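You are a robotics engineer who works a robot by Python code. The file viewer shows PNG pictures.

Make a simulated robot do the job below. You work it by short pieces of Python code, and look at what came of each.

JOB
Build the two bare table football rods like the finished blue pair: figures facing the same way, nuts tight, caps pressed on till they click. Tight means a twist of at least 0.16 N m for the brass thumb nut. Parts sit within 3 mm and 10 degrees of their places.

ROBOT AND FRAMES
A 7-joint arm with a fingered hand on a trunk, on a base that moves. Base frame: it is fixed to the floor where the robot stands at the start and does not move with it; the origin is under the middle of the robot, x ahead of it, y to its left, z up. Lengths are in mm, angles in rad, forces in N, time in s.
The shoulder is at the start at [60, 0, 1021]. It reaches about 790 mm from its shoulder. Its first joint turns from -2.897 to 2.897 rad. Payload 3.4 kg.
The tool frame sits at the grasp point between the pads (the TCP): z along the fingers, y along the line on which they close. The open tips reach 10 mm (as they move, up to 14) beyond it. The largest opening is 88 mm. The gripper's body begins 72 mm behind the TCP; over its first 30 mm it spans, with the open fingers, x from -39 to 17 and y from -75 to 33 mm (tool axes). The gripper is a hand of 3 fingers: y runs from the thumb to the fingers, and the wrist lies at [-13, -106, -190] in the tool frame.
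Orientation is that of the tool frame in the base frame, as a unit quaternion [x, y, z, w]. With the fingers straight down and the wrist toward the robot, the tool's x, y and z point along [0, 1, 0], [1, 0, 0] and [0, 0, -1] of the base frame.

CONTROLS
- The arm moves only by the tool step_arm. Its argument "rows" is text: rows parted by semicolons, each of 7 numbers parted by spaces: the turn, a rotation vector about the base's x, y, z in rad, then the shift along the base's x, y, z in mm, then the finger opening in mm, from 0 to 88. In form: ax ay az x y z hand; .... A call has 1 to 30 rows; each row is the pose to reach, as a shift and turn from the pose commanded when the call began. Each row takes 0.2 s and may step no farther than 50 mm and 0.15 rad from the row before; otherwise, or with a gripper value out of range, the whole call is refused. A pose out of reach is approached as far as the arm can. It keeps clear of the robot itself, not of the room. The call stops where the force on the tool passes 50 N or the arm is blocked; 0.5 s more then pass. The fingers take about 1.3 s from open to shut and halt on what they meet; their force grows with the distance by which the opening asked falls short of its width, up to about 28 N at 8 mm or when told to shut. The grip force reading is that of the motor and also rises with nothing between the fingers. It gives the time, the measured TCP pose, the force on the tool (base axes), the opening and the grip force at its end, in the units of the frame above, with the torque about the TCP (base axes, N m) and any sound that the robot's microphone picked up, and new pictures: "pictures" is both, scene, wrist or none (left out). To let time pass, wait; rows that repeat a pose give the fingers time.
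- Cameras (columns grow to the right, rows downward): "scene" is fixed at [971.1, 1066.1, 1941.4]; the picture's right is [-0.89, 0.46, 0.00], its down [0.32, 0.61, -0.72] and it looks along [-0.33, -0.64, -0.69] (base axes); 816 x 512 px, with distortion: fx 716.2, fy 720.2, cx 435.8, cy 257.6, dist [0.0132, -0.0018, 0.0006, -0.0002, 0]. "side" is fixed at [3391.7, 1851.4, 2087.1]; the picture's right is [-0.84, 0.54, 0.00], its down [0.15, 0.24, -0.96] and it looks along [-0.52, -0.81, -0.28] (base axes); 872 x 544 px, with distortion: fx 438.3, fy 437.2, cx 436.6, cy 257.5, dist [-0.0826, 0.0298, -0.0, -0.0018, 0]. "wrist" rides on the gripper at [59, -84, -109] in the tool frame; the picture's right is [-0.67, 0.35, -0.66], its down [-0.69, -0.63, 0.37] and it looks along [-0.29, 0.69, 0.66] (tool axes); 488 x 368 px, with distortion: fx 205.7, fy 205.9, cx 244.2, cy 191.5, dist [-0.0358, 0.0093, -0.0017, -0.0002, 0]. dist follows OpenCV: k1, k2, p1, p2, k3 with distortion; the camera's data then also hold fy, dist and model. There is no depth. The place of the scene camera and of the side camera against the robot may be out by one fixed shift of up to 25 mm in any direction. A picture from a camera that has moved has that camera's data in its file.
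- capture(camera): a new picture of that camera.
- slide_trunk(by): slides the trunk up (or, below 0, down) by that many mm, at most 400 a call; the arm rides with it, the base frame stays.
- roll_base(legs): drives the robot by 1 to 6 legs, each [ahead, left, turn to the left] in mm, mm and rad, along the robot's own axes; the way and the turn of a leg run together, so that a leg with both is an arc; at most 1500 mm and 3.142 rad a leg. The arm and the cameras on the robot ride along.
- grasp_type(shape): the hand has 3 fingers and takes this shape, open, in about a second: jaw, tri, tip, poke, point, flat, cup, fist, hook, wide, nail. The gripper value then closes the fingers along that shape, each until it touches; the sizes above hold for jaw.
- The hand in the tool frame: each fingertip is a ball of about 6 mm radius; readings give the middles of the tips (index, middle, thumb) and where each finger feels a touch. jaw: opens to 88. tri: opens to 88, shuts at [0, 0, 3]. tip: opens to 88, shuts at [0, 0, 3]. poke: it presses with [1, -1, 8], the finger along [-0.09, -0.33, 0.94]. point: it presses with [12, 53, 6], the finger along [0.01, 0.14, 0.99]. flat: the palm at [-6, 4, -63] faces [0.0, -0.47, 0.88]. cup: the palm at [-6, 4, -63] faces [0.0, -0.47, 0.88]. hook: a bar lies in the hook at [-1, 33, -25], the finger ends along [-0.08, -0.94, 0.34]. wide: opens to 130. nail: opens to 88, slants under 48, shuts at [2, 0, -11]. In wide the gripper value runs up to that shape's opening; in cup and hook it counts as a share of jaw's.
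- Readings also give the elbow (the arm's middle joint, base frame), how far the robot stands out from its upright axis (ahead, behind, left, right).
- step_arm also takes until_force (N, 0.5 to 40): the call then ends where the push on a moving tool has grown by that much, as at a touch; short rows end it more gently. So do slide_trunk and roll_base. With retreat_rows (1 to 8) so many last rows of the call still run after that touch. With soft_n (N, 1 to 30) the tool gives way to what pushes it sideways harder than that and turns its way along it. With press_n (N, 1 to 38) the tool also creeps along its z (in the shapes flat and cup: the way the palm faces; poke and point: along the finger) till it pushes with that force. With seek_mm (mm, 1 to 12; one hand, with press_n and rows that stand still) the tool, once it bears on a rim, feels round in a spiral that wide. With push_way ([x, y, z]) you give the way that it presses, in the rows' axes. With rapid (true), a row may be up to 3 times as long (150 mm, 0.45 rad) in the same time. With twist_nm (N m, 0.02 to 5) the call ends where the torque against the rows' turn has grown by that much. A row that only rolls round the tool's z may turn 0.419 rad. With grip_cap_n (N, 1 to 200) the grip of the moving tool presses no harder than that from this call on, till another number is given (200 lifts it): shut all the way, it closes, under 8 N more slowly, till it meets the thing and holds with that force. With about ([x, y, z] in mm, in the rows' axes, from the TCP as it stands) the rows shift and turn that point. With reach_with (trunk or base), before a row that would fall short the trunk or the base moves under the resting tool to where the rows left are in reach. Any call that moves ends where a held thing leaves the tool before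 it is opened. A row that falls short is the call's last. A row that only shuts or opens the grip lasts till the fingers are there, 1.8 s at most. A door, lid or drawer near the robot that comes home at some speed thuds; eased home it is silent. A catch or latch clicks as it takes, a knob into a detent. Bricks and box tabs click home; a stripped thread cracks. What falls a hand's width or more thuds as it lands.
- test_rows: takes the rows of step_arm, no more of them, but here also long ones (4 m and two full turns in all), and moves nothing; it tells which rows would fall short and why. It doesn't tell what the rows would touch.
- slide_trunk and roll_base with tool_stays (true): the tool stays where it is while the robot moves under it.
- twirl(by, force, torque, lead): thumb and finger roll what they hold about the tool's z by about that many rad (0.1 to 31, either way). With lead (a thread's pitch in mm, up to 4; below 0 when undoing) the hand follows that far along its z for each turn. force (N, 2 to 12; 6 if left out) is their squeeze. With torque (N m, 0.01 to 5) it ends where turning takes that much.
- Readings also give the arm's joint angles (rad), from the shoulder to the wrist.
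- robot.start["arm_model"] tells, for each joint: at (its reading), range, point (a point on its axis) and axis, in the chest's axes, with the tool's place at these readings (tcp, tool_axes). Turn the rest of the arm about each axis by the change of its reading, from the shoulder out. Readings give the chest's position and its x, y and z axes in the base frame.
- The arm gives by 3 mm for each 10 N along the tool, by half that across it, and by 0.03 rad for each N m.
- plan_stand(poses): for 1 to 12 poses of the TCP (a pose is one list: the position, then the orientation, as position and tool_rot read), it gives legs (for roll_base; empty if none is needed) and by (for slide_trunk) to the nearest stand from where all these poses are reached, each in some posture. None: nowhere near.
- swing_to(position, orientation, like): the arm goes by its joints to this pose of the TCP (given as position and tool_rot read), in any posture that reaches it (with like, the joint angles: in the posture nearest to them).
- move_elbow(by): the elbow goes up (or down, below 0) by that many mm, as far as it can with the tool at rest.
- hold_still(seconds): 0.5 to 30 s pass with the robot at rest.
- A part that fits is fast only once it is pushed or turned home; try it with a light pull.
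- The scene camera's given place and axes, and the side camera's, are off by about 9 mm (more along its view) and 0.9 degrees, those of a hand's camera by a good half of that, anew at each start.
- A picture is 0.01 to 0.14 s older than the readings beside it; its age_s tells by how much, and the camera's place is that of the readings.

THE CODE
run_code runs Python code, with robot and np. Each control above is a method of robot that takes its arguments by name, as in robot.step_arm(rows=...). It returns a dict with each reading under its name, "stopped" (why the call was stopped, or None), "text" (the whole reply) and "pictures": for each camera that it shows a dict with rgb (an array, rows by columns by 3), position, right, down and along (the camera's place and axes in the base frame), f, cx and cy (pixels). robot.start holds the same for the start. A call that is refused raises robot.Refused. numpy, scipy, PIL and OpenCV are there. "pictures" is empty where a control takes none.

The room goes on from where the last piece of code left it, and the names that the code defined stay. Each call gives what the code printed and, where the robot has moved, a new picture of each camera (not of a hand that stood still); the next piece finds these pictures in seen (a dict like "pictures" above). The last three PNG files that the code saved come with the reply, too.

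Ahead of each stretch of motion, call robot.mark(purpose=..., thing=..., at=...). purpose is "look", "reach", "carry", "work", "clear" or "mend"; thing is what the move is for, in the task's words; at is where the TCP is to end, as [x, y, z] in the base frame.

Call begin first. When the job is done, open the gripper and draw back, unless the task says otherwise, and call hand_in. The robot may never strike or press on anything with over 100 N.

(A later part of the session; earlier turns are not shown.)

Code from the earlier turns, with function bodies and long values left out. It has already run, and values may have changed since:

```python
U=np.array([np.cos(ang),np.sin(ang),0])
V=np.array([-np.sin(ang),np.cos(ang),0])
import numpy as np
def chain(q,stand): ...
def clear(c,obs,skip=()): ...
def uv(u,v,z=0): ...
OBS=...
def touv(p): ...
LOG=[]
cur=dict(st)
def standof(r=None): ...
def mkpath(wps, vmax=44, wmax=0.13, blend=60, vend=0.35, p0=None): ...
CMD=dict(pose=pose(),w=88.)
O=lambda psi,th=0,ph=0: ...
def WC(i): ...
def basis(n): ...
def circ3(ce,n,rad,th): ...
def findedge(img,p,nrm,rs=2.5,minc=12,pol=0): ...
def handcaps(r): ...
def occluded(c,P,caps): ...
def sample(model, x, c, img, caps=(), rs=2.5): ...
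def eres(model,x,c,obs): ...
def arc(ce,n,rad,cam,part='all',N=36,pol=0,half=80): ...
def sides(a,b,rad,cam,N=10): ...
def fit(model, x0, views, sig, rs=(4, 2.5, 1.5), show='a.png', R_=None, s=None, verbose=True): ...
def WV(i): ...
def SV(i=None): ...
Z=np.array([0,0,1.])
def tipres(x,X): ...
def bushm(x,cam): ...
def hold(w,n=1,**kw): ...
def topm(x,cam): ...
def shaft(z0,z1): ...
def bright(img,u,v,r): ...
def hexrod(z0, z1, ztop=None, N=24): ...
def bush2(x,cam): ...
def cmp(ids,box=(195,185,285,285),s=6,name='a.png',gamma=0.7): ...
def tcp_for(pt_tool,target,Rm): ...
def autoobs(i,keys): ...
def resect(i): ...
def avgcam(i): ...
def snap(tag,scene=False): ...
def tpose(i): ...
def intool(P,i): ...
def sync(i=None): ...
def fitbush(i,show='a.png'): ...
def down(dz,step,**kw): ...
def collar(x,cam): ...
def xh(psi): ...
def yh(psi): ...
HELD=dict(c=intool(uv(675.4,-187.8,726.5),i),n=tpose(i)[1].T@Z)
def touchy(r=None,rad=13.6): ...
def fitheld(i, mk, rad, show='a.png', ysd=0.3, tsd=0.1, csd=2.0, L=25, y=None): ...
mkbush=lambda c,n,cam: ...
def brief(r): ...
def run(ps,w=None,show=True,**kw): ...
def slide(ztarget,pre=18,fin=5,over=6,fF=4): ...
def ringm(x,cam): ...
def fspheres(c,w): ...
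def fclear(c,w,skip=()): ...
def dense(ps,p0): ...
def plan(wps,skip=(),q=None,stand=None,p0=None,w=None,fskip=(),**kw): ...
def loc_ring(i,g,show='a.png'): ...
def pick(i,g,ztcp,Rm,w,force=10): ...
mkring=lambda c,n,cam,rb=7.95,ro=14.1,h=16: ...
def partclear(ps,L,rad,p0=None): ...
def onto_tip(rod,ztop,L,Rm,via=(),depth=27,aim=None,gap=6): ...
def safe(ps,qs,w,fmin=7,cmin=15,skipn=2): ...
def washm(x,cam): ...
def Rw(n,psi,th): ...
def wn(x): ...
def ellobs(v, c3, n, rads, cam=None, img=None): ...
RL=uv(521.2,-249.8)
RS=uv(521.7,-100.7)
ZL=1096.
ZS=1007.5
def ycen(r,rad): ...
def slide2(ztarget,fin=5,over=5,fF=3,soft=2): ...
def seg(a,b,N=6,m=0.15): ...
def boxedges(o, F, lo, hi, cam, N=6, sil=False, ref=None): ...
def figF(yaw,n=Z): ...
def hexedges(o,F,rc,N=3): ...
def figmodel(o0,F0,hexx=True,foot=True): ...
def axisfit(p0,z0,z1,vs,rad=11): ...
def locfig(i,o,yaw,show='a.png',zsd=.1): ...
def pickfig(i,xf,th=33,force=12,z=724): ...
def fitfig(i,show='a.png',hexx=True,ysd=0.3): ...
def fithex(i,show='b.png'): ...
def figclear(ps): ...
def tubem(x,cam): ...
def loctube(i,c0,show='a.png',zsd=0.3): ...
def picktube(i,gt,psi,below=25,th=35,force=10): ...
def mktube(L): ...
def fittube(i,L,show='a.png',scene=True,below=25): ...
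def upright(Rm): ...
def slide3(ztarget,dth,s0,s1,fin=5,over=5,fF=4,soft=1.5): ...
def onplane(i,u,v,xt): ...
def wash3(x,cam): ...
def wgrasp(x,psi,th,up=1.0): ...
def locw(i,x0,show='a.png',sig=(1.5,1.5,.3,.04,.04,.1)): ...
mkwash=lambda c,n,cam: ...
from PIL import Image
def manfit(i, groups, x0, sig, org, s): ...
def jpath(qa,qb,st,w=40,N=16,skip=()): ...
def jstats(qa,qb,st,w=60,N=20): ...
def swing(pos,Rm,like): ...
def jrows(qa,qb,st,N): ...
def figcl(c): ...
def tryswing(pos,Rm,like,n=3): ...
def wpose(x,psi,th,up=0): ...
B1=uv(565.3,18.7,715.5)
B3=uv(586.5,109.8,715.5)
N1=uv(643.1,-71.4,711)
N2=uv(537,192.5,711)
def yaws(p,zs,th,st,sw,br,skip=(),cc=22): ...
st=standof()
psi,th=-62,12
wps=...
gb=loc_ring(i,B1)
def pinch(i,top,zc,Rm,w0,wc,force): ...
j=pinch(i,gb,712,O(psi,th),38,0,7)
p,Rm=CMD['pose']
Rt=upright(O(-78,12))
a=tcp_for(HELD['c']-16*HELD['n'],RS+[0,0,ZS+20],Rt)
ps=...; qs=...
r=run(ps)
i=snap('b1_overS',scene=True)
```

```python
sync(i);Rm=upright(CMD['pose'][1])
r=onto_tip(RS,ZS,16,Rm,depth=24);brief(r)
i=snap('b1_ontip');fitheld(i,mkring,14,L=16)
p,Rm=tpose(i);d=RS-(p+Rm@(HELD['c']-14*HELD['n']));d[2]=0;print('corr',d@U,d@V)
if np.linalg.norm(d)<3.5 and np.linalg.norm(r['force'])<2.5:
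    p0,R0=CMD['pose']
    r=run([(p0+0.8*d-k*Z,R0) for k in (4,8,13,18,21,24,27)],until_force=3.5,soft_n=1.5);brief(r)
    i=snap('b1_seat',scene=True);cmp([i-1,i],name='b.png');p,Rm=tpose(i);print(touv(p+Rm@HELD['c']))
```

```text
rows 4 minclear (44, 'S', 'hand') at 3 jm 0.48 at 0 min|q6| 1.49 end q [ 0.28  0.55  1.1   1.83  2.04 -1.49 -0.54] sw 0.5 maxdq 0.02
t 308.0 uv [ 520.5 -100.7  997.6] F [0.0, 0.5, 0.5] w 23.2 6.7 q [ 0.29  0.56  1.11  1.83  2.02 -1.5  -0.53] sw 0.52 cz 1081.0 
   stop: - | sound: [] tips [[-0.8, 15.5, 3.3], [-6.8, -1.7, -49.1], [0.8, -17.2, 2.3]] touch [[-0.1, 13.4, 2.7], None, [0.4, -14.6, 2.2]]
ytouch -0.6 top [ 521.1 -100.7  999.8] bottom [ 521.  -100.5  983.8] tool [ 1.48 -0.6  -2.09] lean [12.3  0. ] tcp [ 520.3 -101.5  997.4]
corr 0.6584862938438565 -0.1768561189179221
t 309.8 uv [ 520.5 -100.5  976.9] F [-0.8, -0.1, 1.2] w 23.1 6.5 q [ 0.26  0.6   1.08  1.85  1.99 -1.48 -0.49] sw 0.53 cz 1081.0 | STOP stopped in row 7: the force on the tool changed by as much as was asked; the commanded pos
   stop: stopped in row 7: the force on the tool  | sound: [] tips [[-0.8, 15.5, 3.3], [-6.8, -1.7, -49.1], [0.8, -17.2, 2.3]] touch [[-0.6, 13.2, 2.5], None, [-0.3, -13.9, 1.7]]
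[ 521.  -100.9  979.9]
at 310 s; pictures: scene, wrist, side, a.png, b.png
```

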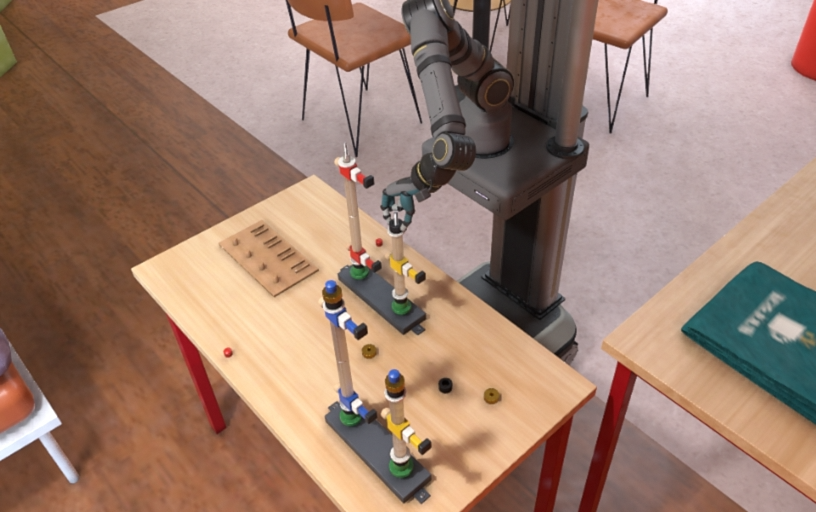

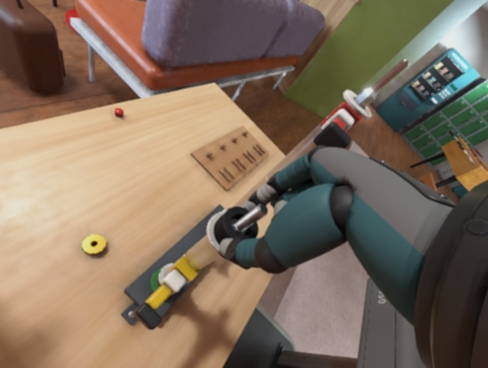

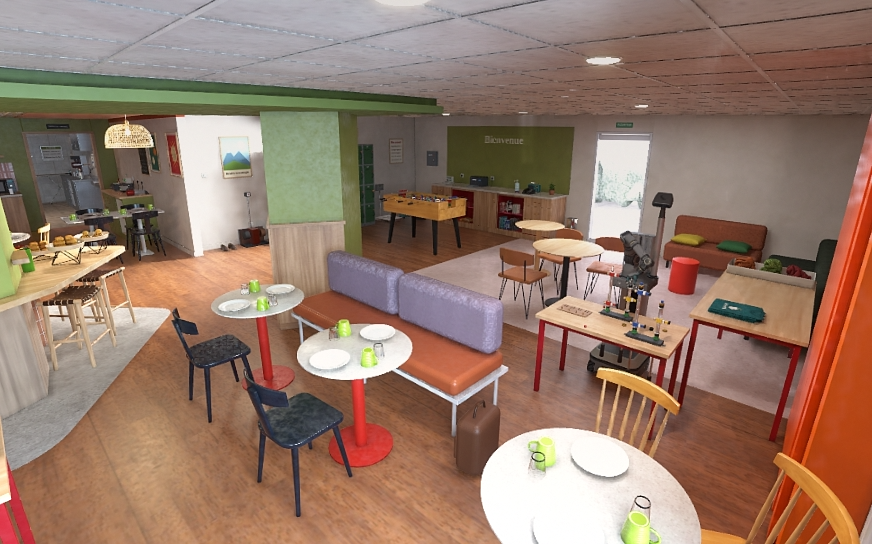

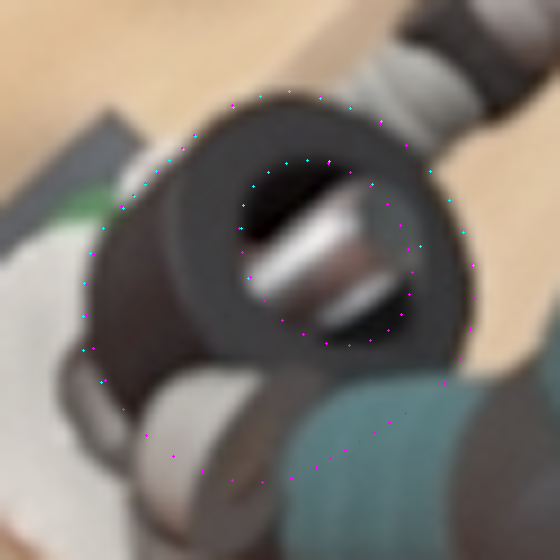

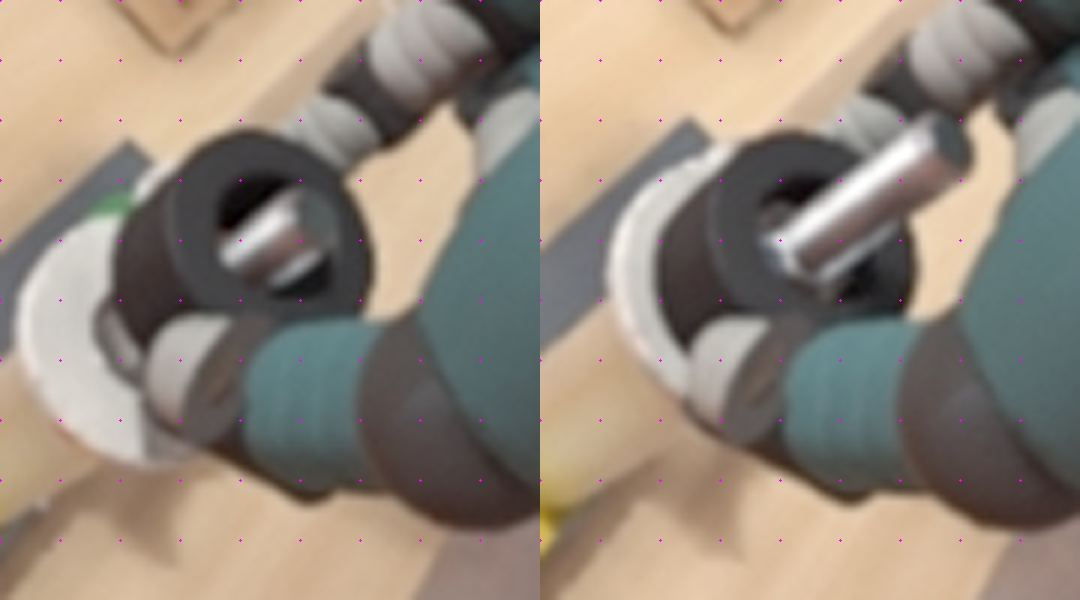

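```python
p,Rm=CMD['pose'];q0=np.array(cur['joint angles']);st=standof()
OBS['Sbump']=(RS+966*Z,RS+967*Z,14)
for psi,th in ((-55,12),(-45,12),(-35,12),(-25,12)):
    wps=[(p-4*xh(-78)+25*Z,Rm),(p-4*xh(-78)+58*Z,Rm),(uv(535,-10,1035),O(-70,12)),(uv(570,85,900),O(psi,th)),(B3+[0,0,24],O(psi,th)),(B3,O(psi,th))]
    print(psi,th);ps,qs=plan(wps,w=44,blend=22);print([clear(chain(q,st),OBS)[0] for q in qs])
    for ps2 in (-95,-80):
        Rt=O(ps2,12);a=RL+(ZL+34)*Z
        wp2=[(B3+[0,0,25],O(psi,th)),(uv(570,85,900),O(psi,th)),(uv(535,-30,1100),O(-70,12)),(uv(521,-190,1160),Rt),(a,Rt),(a-65*Z,Rt)]
        plan(wp2,q=qs[-1],p0=ps[-1],blend=22)
```

```text
-55 12
 rows 13 minclear (47, 'S', 'hand') at 0 jm 0.33 at 3 min|q6| 1.29 end q [-0.63  1.68  0.77  0.56  1.55 -1.29 -0.78] sw 0.81 maxdq 0.18
   fingers (12, 'Sbump') at 0 [14, 20, 21, 46, 59, 81, 87, 91, 90, 102, 124, 120, 116]
[47, 78, 84, 97, 94, 103, 121, 117, 102, 100, 104, 110, 112]
 rows 18 minclear (23, 'L', 'hand') at 17 jm 0.22 at 12 min|q6| 1.32 end q [ 0.76  0.25  1.15  1.85  2.25 -1.45 -0.78] sw 0.25 maxdq 0.22
 rows 18 minclear (23, 'L', 'hand') at 17 jm 0.27 at 9 min|q6| 1.15 end q [ 1.09  0.03  1.35  1.98  2.37 -1.15 -1.09] sw 0.03 maxdq 0.24
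-45 12
 rows 13 minclear (47, 'S', 'hand') at 0 jm 0.34 at 3 min|q6| 1.19 end q [-0.51  1.58  0.75  0.84  1.45 -1.19 -0.76] sw 0.81 maxdq 0.17
   fingers (12, 'Sbump') at 0 [14, 20, 21, 47, 60, 84, 91, 97, 98, 107, 129, 126, 123]
[47, 78, 84, 97, 93, 102, 121, 117, 102, 100, 93, 93, 94]
 rows 18 minclear (23, 'L', 'hand') at 17 jm 0.22 at 12 min|q6| 1.22 end q [ 0.76  0.25  1.15  1.85  2.25 -1.45 -0.78] sw 0.25 maxdq 0.17
 rows 18 minclear (23, 'L', 'hand') at 17 jm 0.27 at 9 min|q6| 1.15 end q [ 1.09  0.03  1.35  1.98  2.37 -1.15 -1.09] sw 0.03 maxdq 0.24
-35 12
 rows 14 minclear (47, 'S', 'hand') at 0 jm 0.34 at 3 min|q6| 1.08 end q [-0.43  1.52  0.74  1.02  1.36 -1.08 -0.79] sw 0.8 maxdq 0.17
   fingers (12, 'Sbump') at 0 [14, 20, 20, 46, 57, 77, 93, 96, 105, 104, 113, 134, 134, 130]
[47, 78, 83, 97, 93, 96, 108, 124, 117, 103, 99, 84, 80, 80]
 rows 18 minclear (23, 'L', 'hand') at 17 jm 0.22 at 12 min|q6| 1.11 end q [ 0.76  0.25  1.15  1.85  2.25 -1.45 -0.78] sw 0.25 maxdq 0.17
 rows 18 minclear (23, 'L', 'hand') at 17 jm 0.27 at 9 min|q6| 1.11 end q [ 1.08  0.03  1.34  1.98  2.37 -1.15 -1.09] sw 0.03 maxdq 0.24
-25 12
 rows 16 minclear (46, 'S', 'hand') at 0 jm 0.34 at 3 min|q6| 0.98 end q [-0.36  1.48  0.74  1.14  1.26 -0.98 -0.85] sw 0.8 maxdq 0.16
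   fingers (12, 'Sbump') at 0 [14, 21, 18, 42, 54, 65, 82, 96, 97, 105, 112, 111, 121, 134, 133, 133]
[46, 77, 82, 96, 95, 93, 96, 106, 118, 126, 115, 100, 90, 76, 69, 67]
 rows 19 minclear (23, 'L', 'hand') at 18 jm 0.22 at 13 min|q6| 1.0 end q [ 0.76  0.25  1.14  1.85  2.25 -1.45 -0.78] sw 0.25 maxdq 0.17
 rows 19 minclear (23, 'L', 'hand') at 18 jm 0.27 at 10 min|q6| 1.0 end q [ 1.06  0.03  1.32  1.98  2.37 -1.15 -1.09] sw 0.03 maxdq 0.24
at 310 s; pictures: none, as the robot has not moved
```

```python
psi,th=-40,12
wps=[(p-4*xh(-78)+25*Z,Rm),(p-4*xh(-78)+58*Z,Rm),(uv(535,-10,1035),O(-70,12)),(uv(570,85,900),O(psi-5,th)),(B3+[0,0,24],O(psi,th))]
ps,qs=plan(wps,w=42,blend=22);safe(ps,qs,42,cmin=25)
robot.mark(purpose='clear',thing='rubber bumper',at=[float(x) for x in wps[1][0]])
r=hold(40);i=snap('b1_released');cmp([i-1,i],name='b.png')
robot.mark(purpose='reach',thing='rubber bumper',at=[float(x) for x in B3])
r=run(ps,w=40)
i=snap('b3_hover',scene=True);gb=loc_ring(i,B3)
```

```text
rows 13 minclear (46, 'S', 'hand') at 0 jm 0.34 at 3 min|q6| 1.16 end q [-0.44  1.47  0.76  1.01  1.42 -1.16 -0.78] sw 0.8 maxdq 0.16
   fingers (11, 'Sbump') at 0 [13, 20, 18, 44, 57, 78, 90, 96, 97, 102, 118, 135, 132]
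t 311.3 uv [ 521.1 -100.5  976.6] F [0.0, 0.6, 0.4] w 39.5 0.0 q [ 0.26  0.6   1.08  1.85  1.99 -1.48 -0.49] sw 0.53 cz 1081.0 
t 315.0 uv [586.1 110.2 740.1] F [0.1, 0.3, -0.1] w 40.0 0.0 q [-0.46  1.46  0.72  1.    1.45 -1.14 -0.78] sw 0.76 cz 1081.5 
 fit rms [0.12] sd [0.15 0.13 0.1  0.08 0.09 0.28]
[585.5 109.8 718. ] [ 7.93 14.11 16.11] tcp [586.6 109.1 740.6]
at 315 s; pictures: scene, wrist, side, b.png, a.png
```

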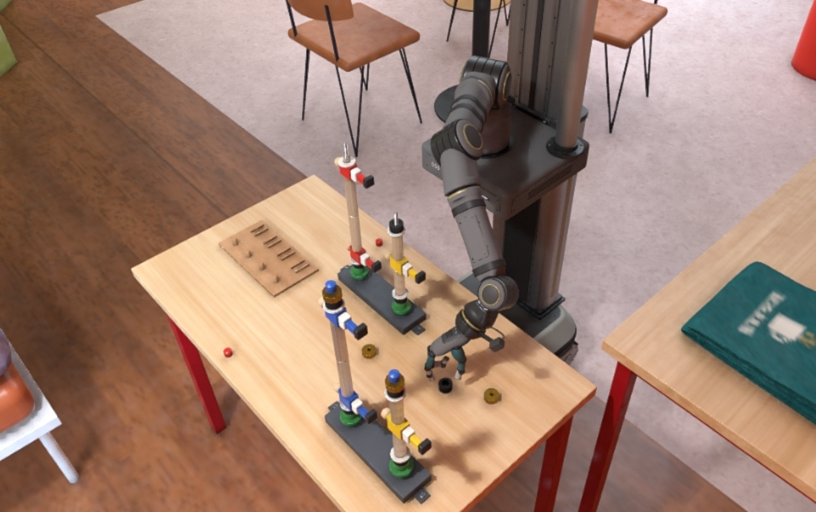

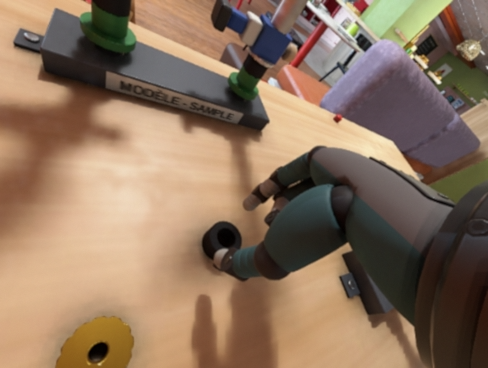

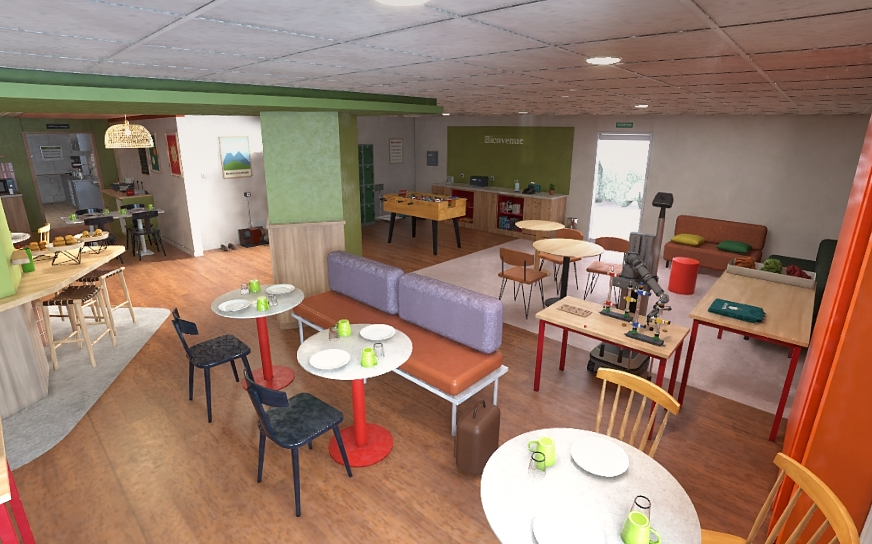

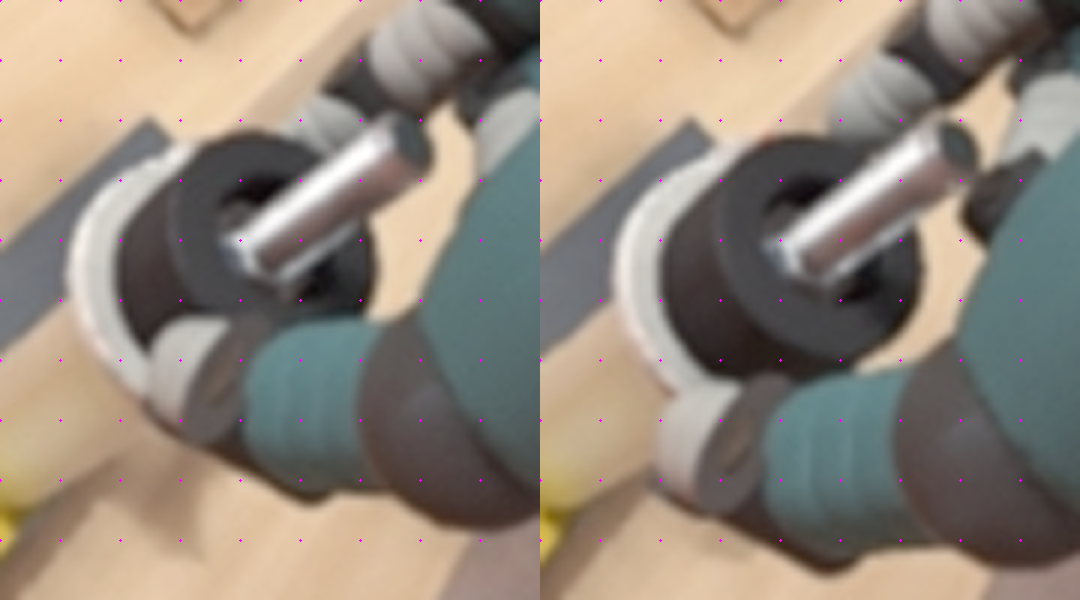

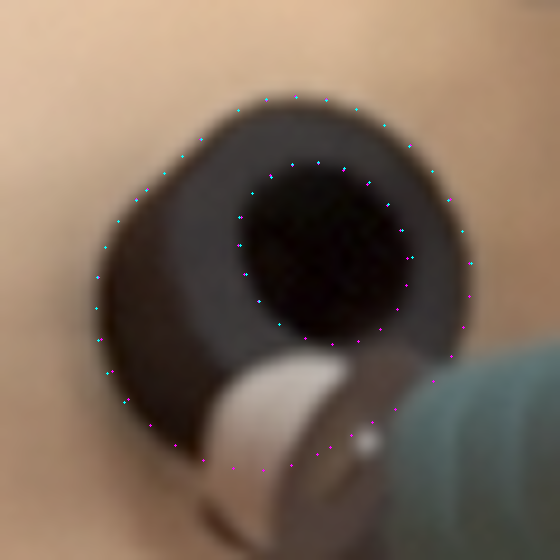

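```python
j=pinch(i,gb,712,O(psi,th),38,0,7)
fitheld(j,mkring,14,L=16)
p,Rm=CMD['pose']
Rt=upright(O(-92,12));a=tcp_for(HELD['c']-16*HELD['n'],RL+[0,0,ZL+20],Rt)
ps,qs=plan([(p+[0,0,25],Rm),(uv(570,85,900),O(psi-8,th)),(uv(540,-30,1095),O(-72,12)),(uv(521,-190,1150),O(-88,12)),(a+[0,0,12]+14*V,Rt),(a,Rt)],w=26,blend=25);print([clear(chain(q,st),OBS)[0] for q in qs]);partclear(ps,16,14)
safe(ps,qs,26,cmin=25)
if 20<cur['width']<28:
    robot.mark(purpose='carry',thing='rubber bumper',at=[float(x) for x in RL+[0,0,1065]])
    r=run(ps);brief(r)
    i=snap('b3_overL',scene=True);fitheld(i,mkring,14,L=16)
```

```text
t 316.2 uv [586.1 109.5 715.1] F [1.1, 0.2, 0.0] w 38.7 0.0 q [-0.48  1.53  0.71  0.94  1.44 -1.12 -0.77] sw 0.76 cz 1081.5 
t 317.5 uv [586.5 109.2 715.2] F [-0.2, -0.2, -0.1] w 24.9 6.3 q [-0.48  1.53  0.71  0.94  1.44 -1.12 -0.77] sw 0.76 cz 1081.5 
   stop: - | sound: [] tips [[-0.1, 16.6, 2.3], [-7.4, -2.4, -43.2], [0.2, -18.4, 2.4]] touch [[0.6, 13.1, 2.9], None, [1.9, -14.6, 2.5]]
ytouch -0.75 top [587.  110.9 717.6] bottom [586.8 111.2 701.6] tool [ 2.67 -0.76 -1.44] lean [11.7  1.3] tcp [586.1 108.6 715.6]
 rows 17 minclear (86, 'L', 'hand') at 16 jm 0.27 at 10 min|q6| 1.14 end q [ 0.78  0.09  1.11  1.73  2.37 -1.5  -1.02] sw 0.1 maxdq 0.15
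   fingers (27, 'L') at 16 [131, 119, 102, 96, 97, 96, 91, 75, 72, 80, 86, 88, 80, 58, 40, 32, 27]
[90, 99, 98, 105, 121, 120, 106, 104, 114, 135, 148, 143, 125, 114, 104, 94, 86]
   part [149, 147, 131, 119, 109, 100, 105, 101, 86, 83, 84, 91, 77, 65, 37, 26, 16] min 16
t 321.4 uv [ 519.1 -250.1 1130.8] F [-0.1, 1.3, -0.7] w 23.5 6.7 q [ 0.8   0.12  1.15  1.72  2.35 -1.52 -1.02] sw 0.13 cz 1080.8 
   stop: - | sound: [] tips [[0.2, 15.7, 2.4], [-7.1, -1.5, -49.5], [0.2, -18.4, 2.4]] touch [[1.6, 12.4, 2.7], None, [0.5, -14.5, 2.8]]
ytouch -1.05 top [ 521.9 -250.3 1132.9] bottom [ 521.7 -250.4 1116.9] tool [ 3.4  -1.06 -1.24] lean [12.2  0.5] tcp [ 518.8 -251.2 1131. ]
at 321 s; pictures: scene, wrist, side, a.png
```

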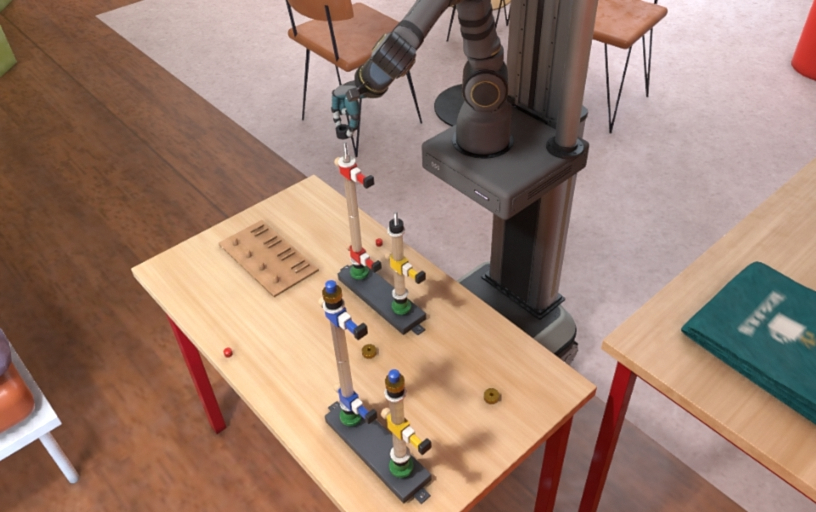

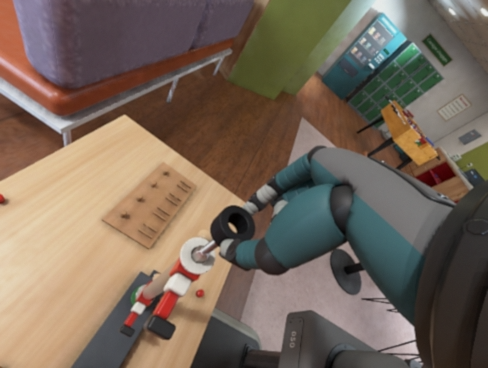

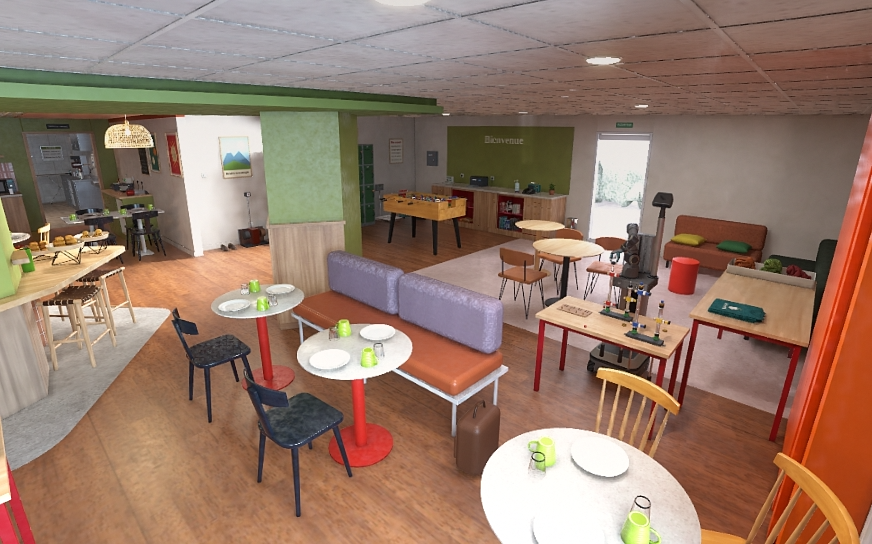

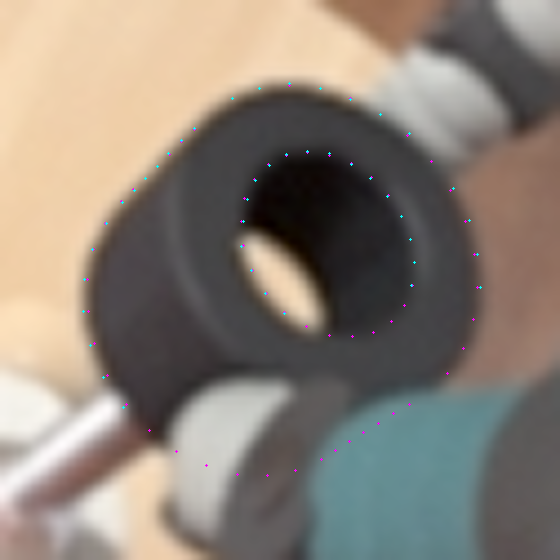

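```python
sync(i);Rm=upright(CMD['pose'][1]);RL2=uv(520.2,-250.2)
r=onto_tip(RL2,ZL,16,Rm,depth=24);brief(r)
i=snap('b3_ontip');fitheld(i,mkring,14,L=16)
p,Rm=tpose(i);d=RL2-(p+Rm@(HELD['c']-14*HELD['n']));d[2]=0;print('corr',d@U,d@V)
if np.linalg.norm(d)<3.5 and np.linalg.norm(r['force'])<2.5:
    p0,R0=CMD['pose']
    r=run([(p0+0.8*d-k*Z,R0) for k in (4,8,13,17,20,23,26)],until_force=3.5,soft_n=1.5);brief(r)
    i=snap('b3_seat',scene=True);cmp([i-1,i],name='b.png');p,Rm=tpose(i);print(touv(p+Rm@HELD['c']))
```

```text
rows 4 minclear (44, 'L', 'hand') at 3 jm 0.5 at 0 min|q6| 1.41 end q [ 0.8   0.14  1.15  1.85  2.32 -1.41 -0.9 ] sw 0.15 maxdq 0.03
t 322.7 uv [ 516.4 -250.  1085.3] F [0.4, 0.6, 0.5] w 23.5 6.4 q [ 0.84  0.16  1.2   1.85  2.3  -1.42 -0.88] sw 0.17 cz 1081.0 
   stop: - | sound: [] tips [[0.2, 15.7, 2.4], [-7.1, -1.5, -49.5], [0.2, -18.4, 2.4]] touch [[1.3, 12.8, 3.1], None, [1.2, -15.3, 2.6]]
ytouch -1.25 top [ 519.9 -249.3 1088. ] bottom [ 519.7 -249.1 1072. ] tool [ 3.77 -1.26 -1.62] lean [12.9  1.4] tcp [ 516.5 -250.4 1085.7]
corr 0.46960272958923105 -1.0923585420938833
t 324.4 uv [ 517.5 -250.7 1067.8] F [-1.5, 0.6, -0.1] w 23.1 7.4 q [ 0.82  0.19  1.18  1.89  2.26 -1.39 -0.83] sw 0.2 cz 1080.9 | STOP stopped in row 7: the force on the tool changed by as much as was asked; the commanded pos
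   stop: stopped in row 7: the force on the tool  | sound: [] tips [[0.2, 15.7, 2.4], [-7.1, -1.5, -49.5], [-1.7, -17.7, 1.9]] touch [[0.8, 11.8, 3.1], None, [0.2, -14.1, 2.1]]
[ 520.6 -250.  1069.5]
at 324 s; pictures: scene, wrist, side, a.png, b.png
```

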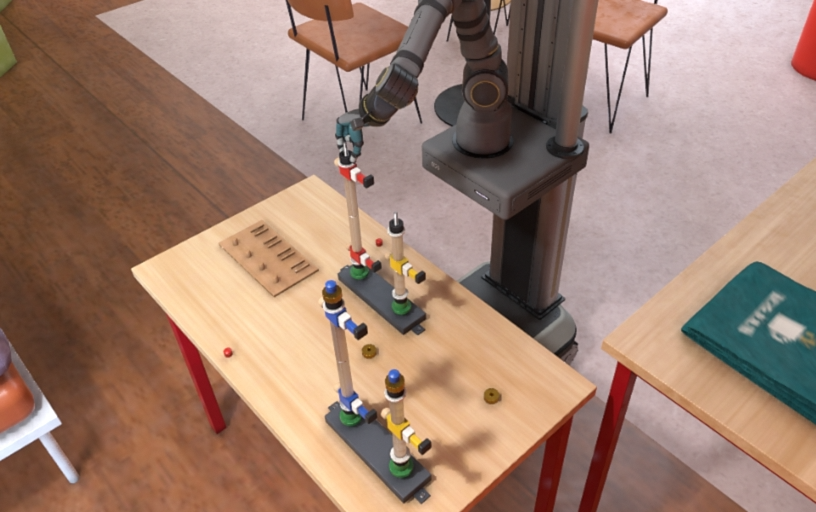

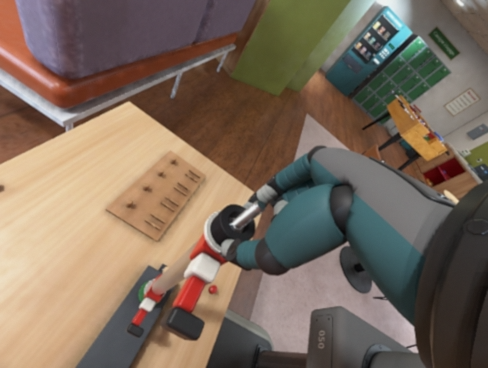

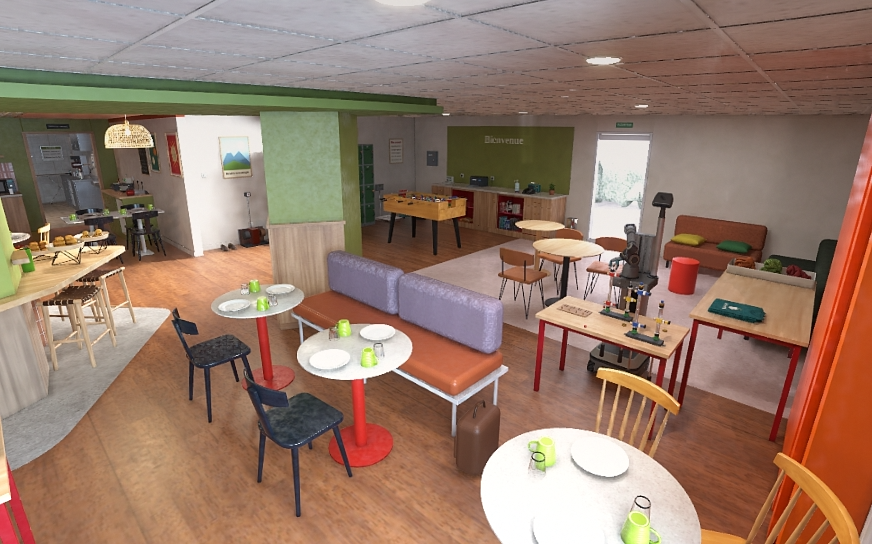

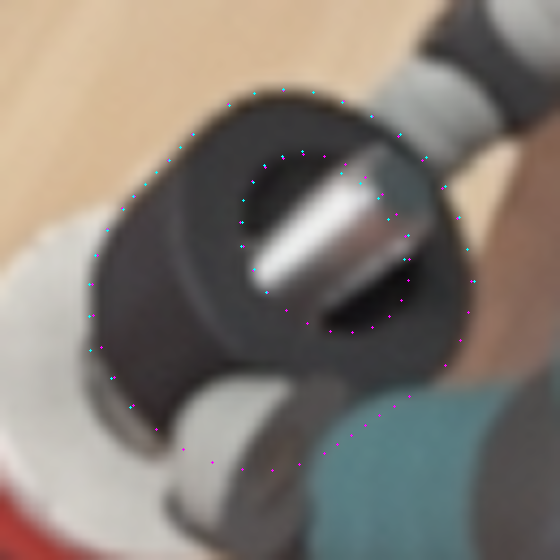

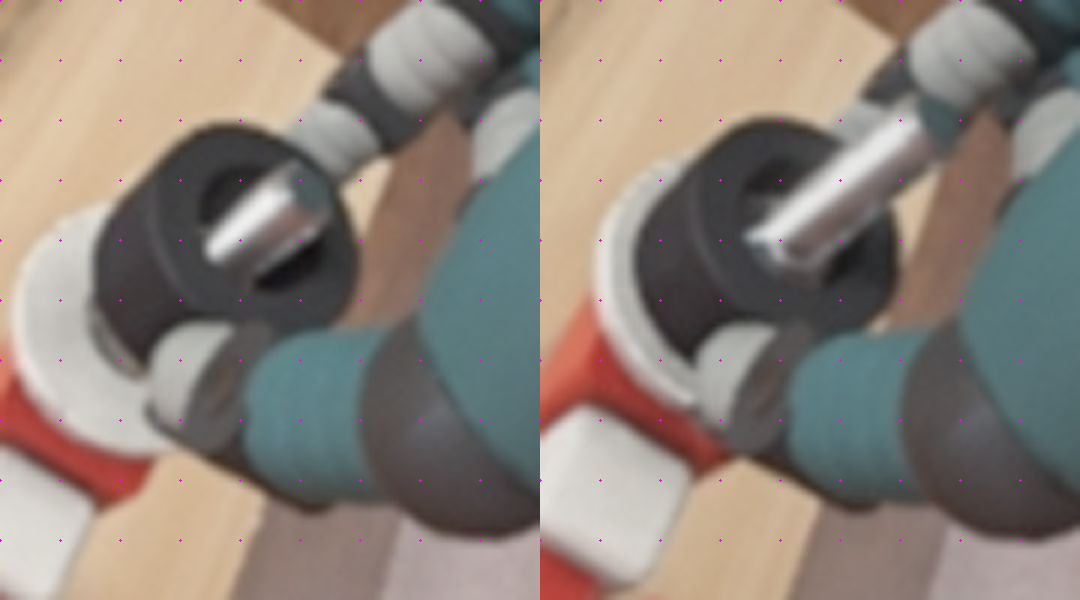

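```python
tags={l['tag']:k for k,l in enumerate(LOG)}
def nutm(x,cam):
    c=x[:3];rb,ro,h=x[3:6]
    return [arc(c,Z,ro,cam,'far',N=30,half=85),arc(c-Z*h,Z,ro,cam,'near',N=30,half=80),arc(c,Z,rb,cam,N=14)]
k=tags['b1_hover']
x,_=fit(nutm,np.r_[N1[:2],712,4,15.5,11],[WV(k),WV(k+1),WV(tags['wB_ontip'])],[3,3,1.5,.5,1,1.5],show='a.png');print(touv(x[:3]),x[3:].round(2));xn1=x
k=tags['b3_hover']
x,_=fit(nutm,np.r_[N2[:2],712,4,15.5,11],[WV(k),WV(tags['tC_seat']),WV(tags['wA_seat'])],[3,3,1.5,.5,1,1.5],show='b.png');print(touv(x[:3]),x[3:].round(2));xn2=x
im=WC(tags['r2_ontip'])['rgb'];im2=WC(tags['tC_overS'])['rgb'];im3=WC(tags['yellow_onhex'])['rgb']
Image.fromarray(np.hstack([np.array(Image.fromarray(a).resize((500,600),Image.BICUBIC)) for a in (im[35:95,115:165],im2[42:102,195:245],im3[22:82,115:165])])).save('c.png')
```

```text
fit rms [0.17, 0.22, 0.3] sd [0.21 0.21 0.24 0.14 0.15 0.33]
[642.4 -69.9 711.5] [ 3.79 15.4  12.06]
 fit rms [0.85, 0.28, 0.31] sd [0.12 0.13 0.19 0.11 0.13 0.33]
[534.4 192.  712.1] [ 3.53 15.85 11.  ]
at 324 s; pictures: a.png, b.png, c.png
```

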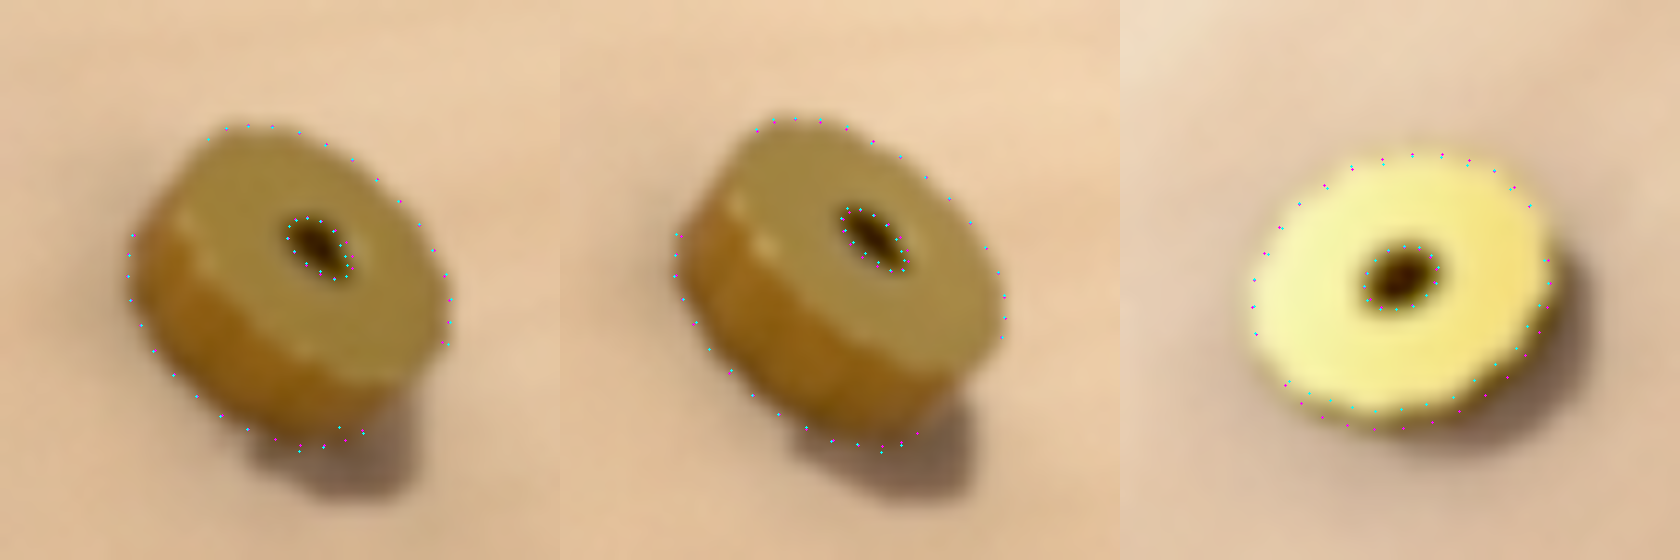

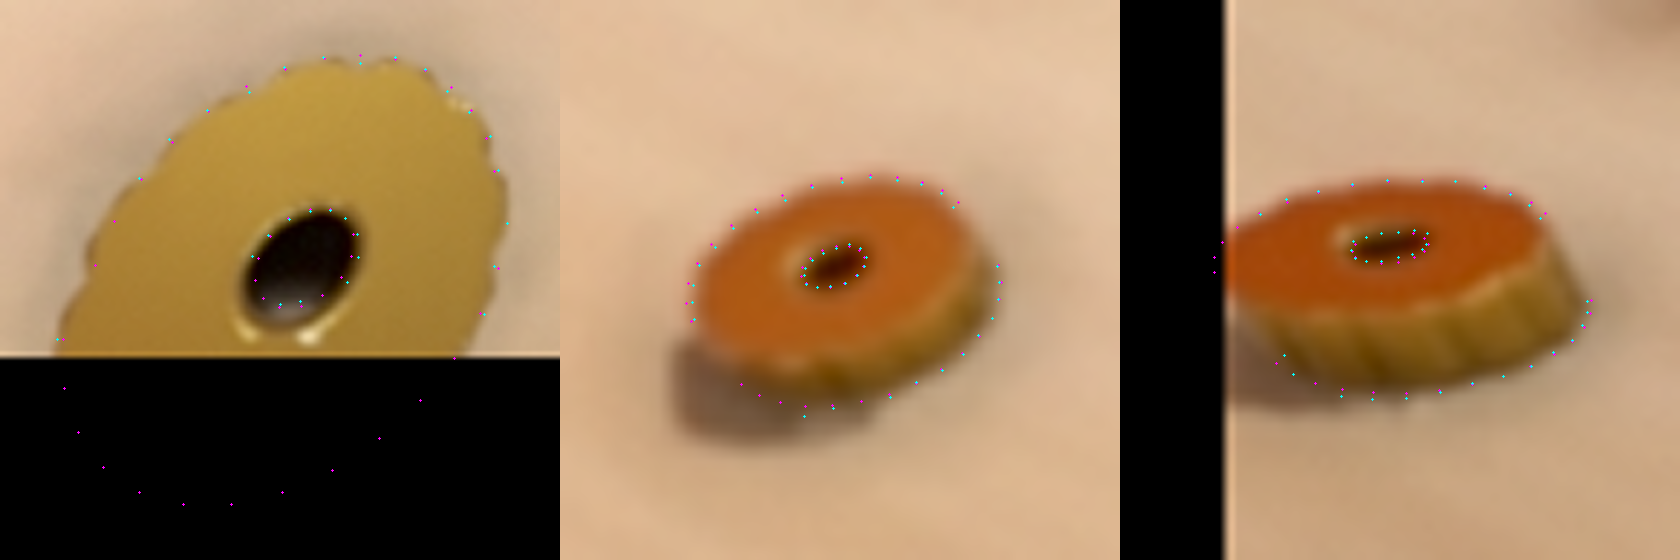

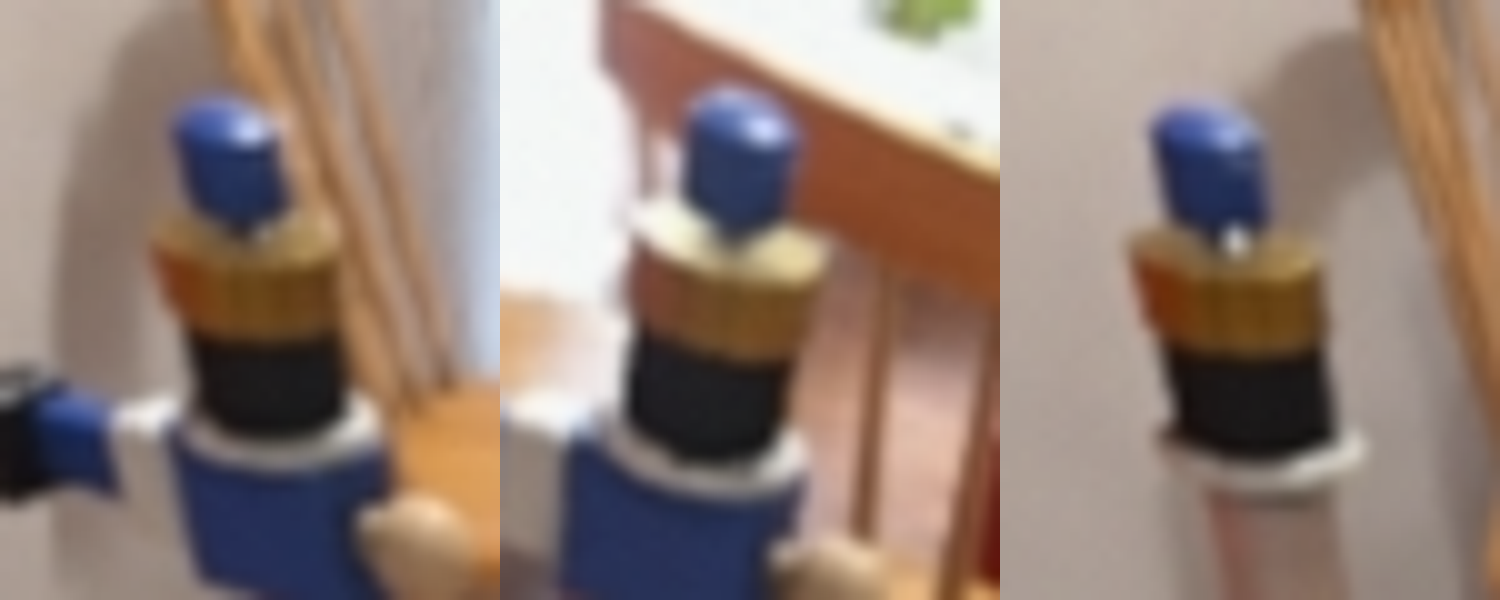

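```python
p,Rm=CMD['pose'];q0=np.array(cur['joint angles']);st=standof()
OBS['Lbump']=(RL+1056*Z,RL+1057*Z,14)
N1=uv(642.4,-69.9,711.7);N2=uv(535,192,711.7)
ex=[(p-4*xh(-92)+25*Z,Rm),(p-4*xh(-92)+58*Z,Rm)]
for psi in (-80,-70,-60,-50):
    wps=ex+[(uv(560,-150,1115),O(-82,6)),(uv(630,-50,1000),O(psi,0)),(N1+[0,0,24],O(psi,0)),(N1,O(psi,0))]
    print('n1',psi);ps,qs=plan(wps,w=42,blend=22);print([clear(chain(q,st),OBS)[0] for q in qs])
for psi in (-30,-20,-10,0):
    wps=ex+[(uv(525,-100,1115),O(-75,6)),(uv(530,120,950),O(psi-15,0)),(N2+[0,0,24],O(psi,0)),(N2,O(psi,0))]
    print('n2',psi);ps,qs=plan(wps,w=42,blend=22);print([clear(chain(q,st),OBS)[0] for q in qs])
```

```text
n1 -80
 rows 16 minclear (1, 'S', 'fore') at 13 jm 0.11 at 7 min|q6| 1.41 end q [-0.43  1.81  0.79  0.18  1.71 -1.5  -1.04] sw -2.33 maxdq 0.3
   fingers (11, 'Lbump') at 0 [13, 23, 17, 45, 60, 65, 73, 83, 85, 86, 91, 90, 90, 86, 79, 77]
[50, 80, 81, 97, 110, 110, 109, 81, 72, 70, 69, 40, 12, 1, 9, 9]
n1 -70
 rows 16 minclear (-9, 'Sbump', 'fore') at 15 jm 0.2 at 4 min|q6| 1.39 end q [-0.28  1.66  0.76  0.6   1.63 -1.39 -0.97] sw 0.81 maxdq 0.22
   fingers (11, 'Lbump') at 0 [13, 23, 17, 45, 61, 67, 76, 88, 91, 92, 87, 85, 84, 83, 74, 72]
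[50, 80, 81, 97, 110, 111, 110, 96, 89, 84, 74, 43, 13, -8, -7, -9]
n1 -60
 rows 16 minclear (-15, 'Sbump', 'fore') at 15 jm 0.21 at 4 min|q6| 1.29 end q [-0.18  1.57  0.75  0.86  1.55 -1.29 -0.97] sw 0.8 maxdq 0.22
   fingers (11, 'Lbump') at 0 [13, 23, 17, 45, 61, 69, 78, 94, 97, 96, 82, 79, 79, 79, 70, 67]
[50, 80, 81, 97, 110, 111, 110, 106, 91, 78, 68, 42, 12, -11, -14, -15]
n1 -50
 rows 17 minclear (-20, 'Sbump', 'fore') at 16 jm 0.22 at 4 min|q6| 1.19 end q [-0.11  1.51  0.74  1.03  1.46 -1.19 -1.  ] sw 0.8 maxdq 0.22
   fingers (11, 'Lbump') at 0 [13, 23, 16, 41, 62, 65, 71, 80, 94, 92, 90, 77, 74, 74, 75, 65, 63]
[49, 80, 80, 95, 108, 112, 113, 105, 100, 82, 67, 58, 37, 8, -14, -18, -20]
n2 -30
 rows 19 minclear (49, 'L', 'hand') at 0 jm 0.22 at 5 min|q6| 1.3 end q [-0.84  1.76  0.83  0.34  1.54 -1.3  -1.27] sw 0.87 maxdq 0.3
   fingers (11, 'Lbump') at 0 [13, 23, 21, 45, 70, 80, 61, 57, 73, 97, 127, 134, 133, 137, 150, 171, 179, 177, 177]
[49, 80, 84, 101, 126, 138, 126, 116, 118, 132, 155, 181, 172, 160, 154, 157, 175, 173, 171]
n2 -20
 rows 19 minclear (49, 'L', 'hand') at 0 jm 0.23 at 5 min|q6| 1.18 end q [-0.86  1.79  0.87  0.27  1.5  -1.18 -1.43] sw 0.9 maxdq 0.22
   fingers (11, 'Lbump') at 0 [13, 23, 21, 45, 70, 80, 61, 58, 74, 101, 129, 138, 138, 144, 157, 177, 176, 175, 175]
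[49, 80, 84, 101, 126, 138, 126, 116, 118, 132, 155, 182, 173, 158, 146, 142, 148, 161, 173]
n2 -10
 rows 19 minclear (50, 'L', 'hand') at 0 jm 0.24 at 4 min|q6| 1.08 end q [-0.67  1.65  0.83  0.7   1.39 -1.08 -1.35] sw 0.89 maxdq 0.19
   fingers (11, 'Lbump') at 0 [13, 22, 22, 48, 72, 79, 60, 59, 76, 103, 131, 141, 143, 150, 163, 178, 175, 175, 175]
[50, 81, 85, 103, 130, 138, 125, 116, 118, 131, 153, 178, 172, 158, 142, 132, 131, 136, 139]
n2 0
 rows 20 minclear (50, 'L', 'hand') at 0 jm 0.24 at 4 min|q6| 0.98 end q [-0.58  1.59  0.83  0.88  1.31 -0.98 -1.39] sw 0.89 maxdq 0.19
   fingers (11, 'Lbump') at 0 [13, 22, 22, 51, 73, 79, 62, 58, 68, 89, 115, 134, 145, 148, 155, 170, 178, 176, 176, 176]
[50, 81, 86, 105, 133, 138, 127, 118, 116, 122, 136, 156, 175, 166, 156, 137, 124, 118, 119, 121]
at 324 s; pictures: none, as the robot has not moved
```

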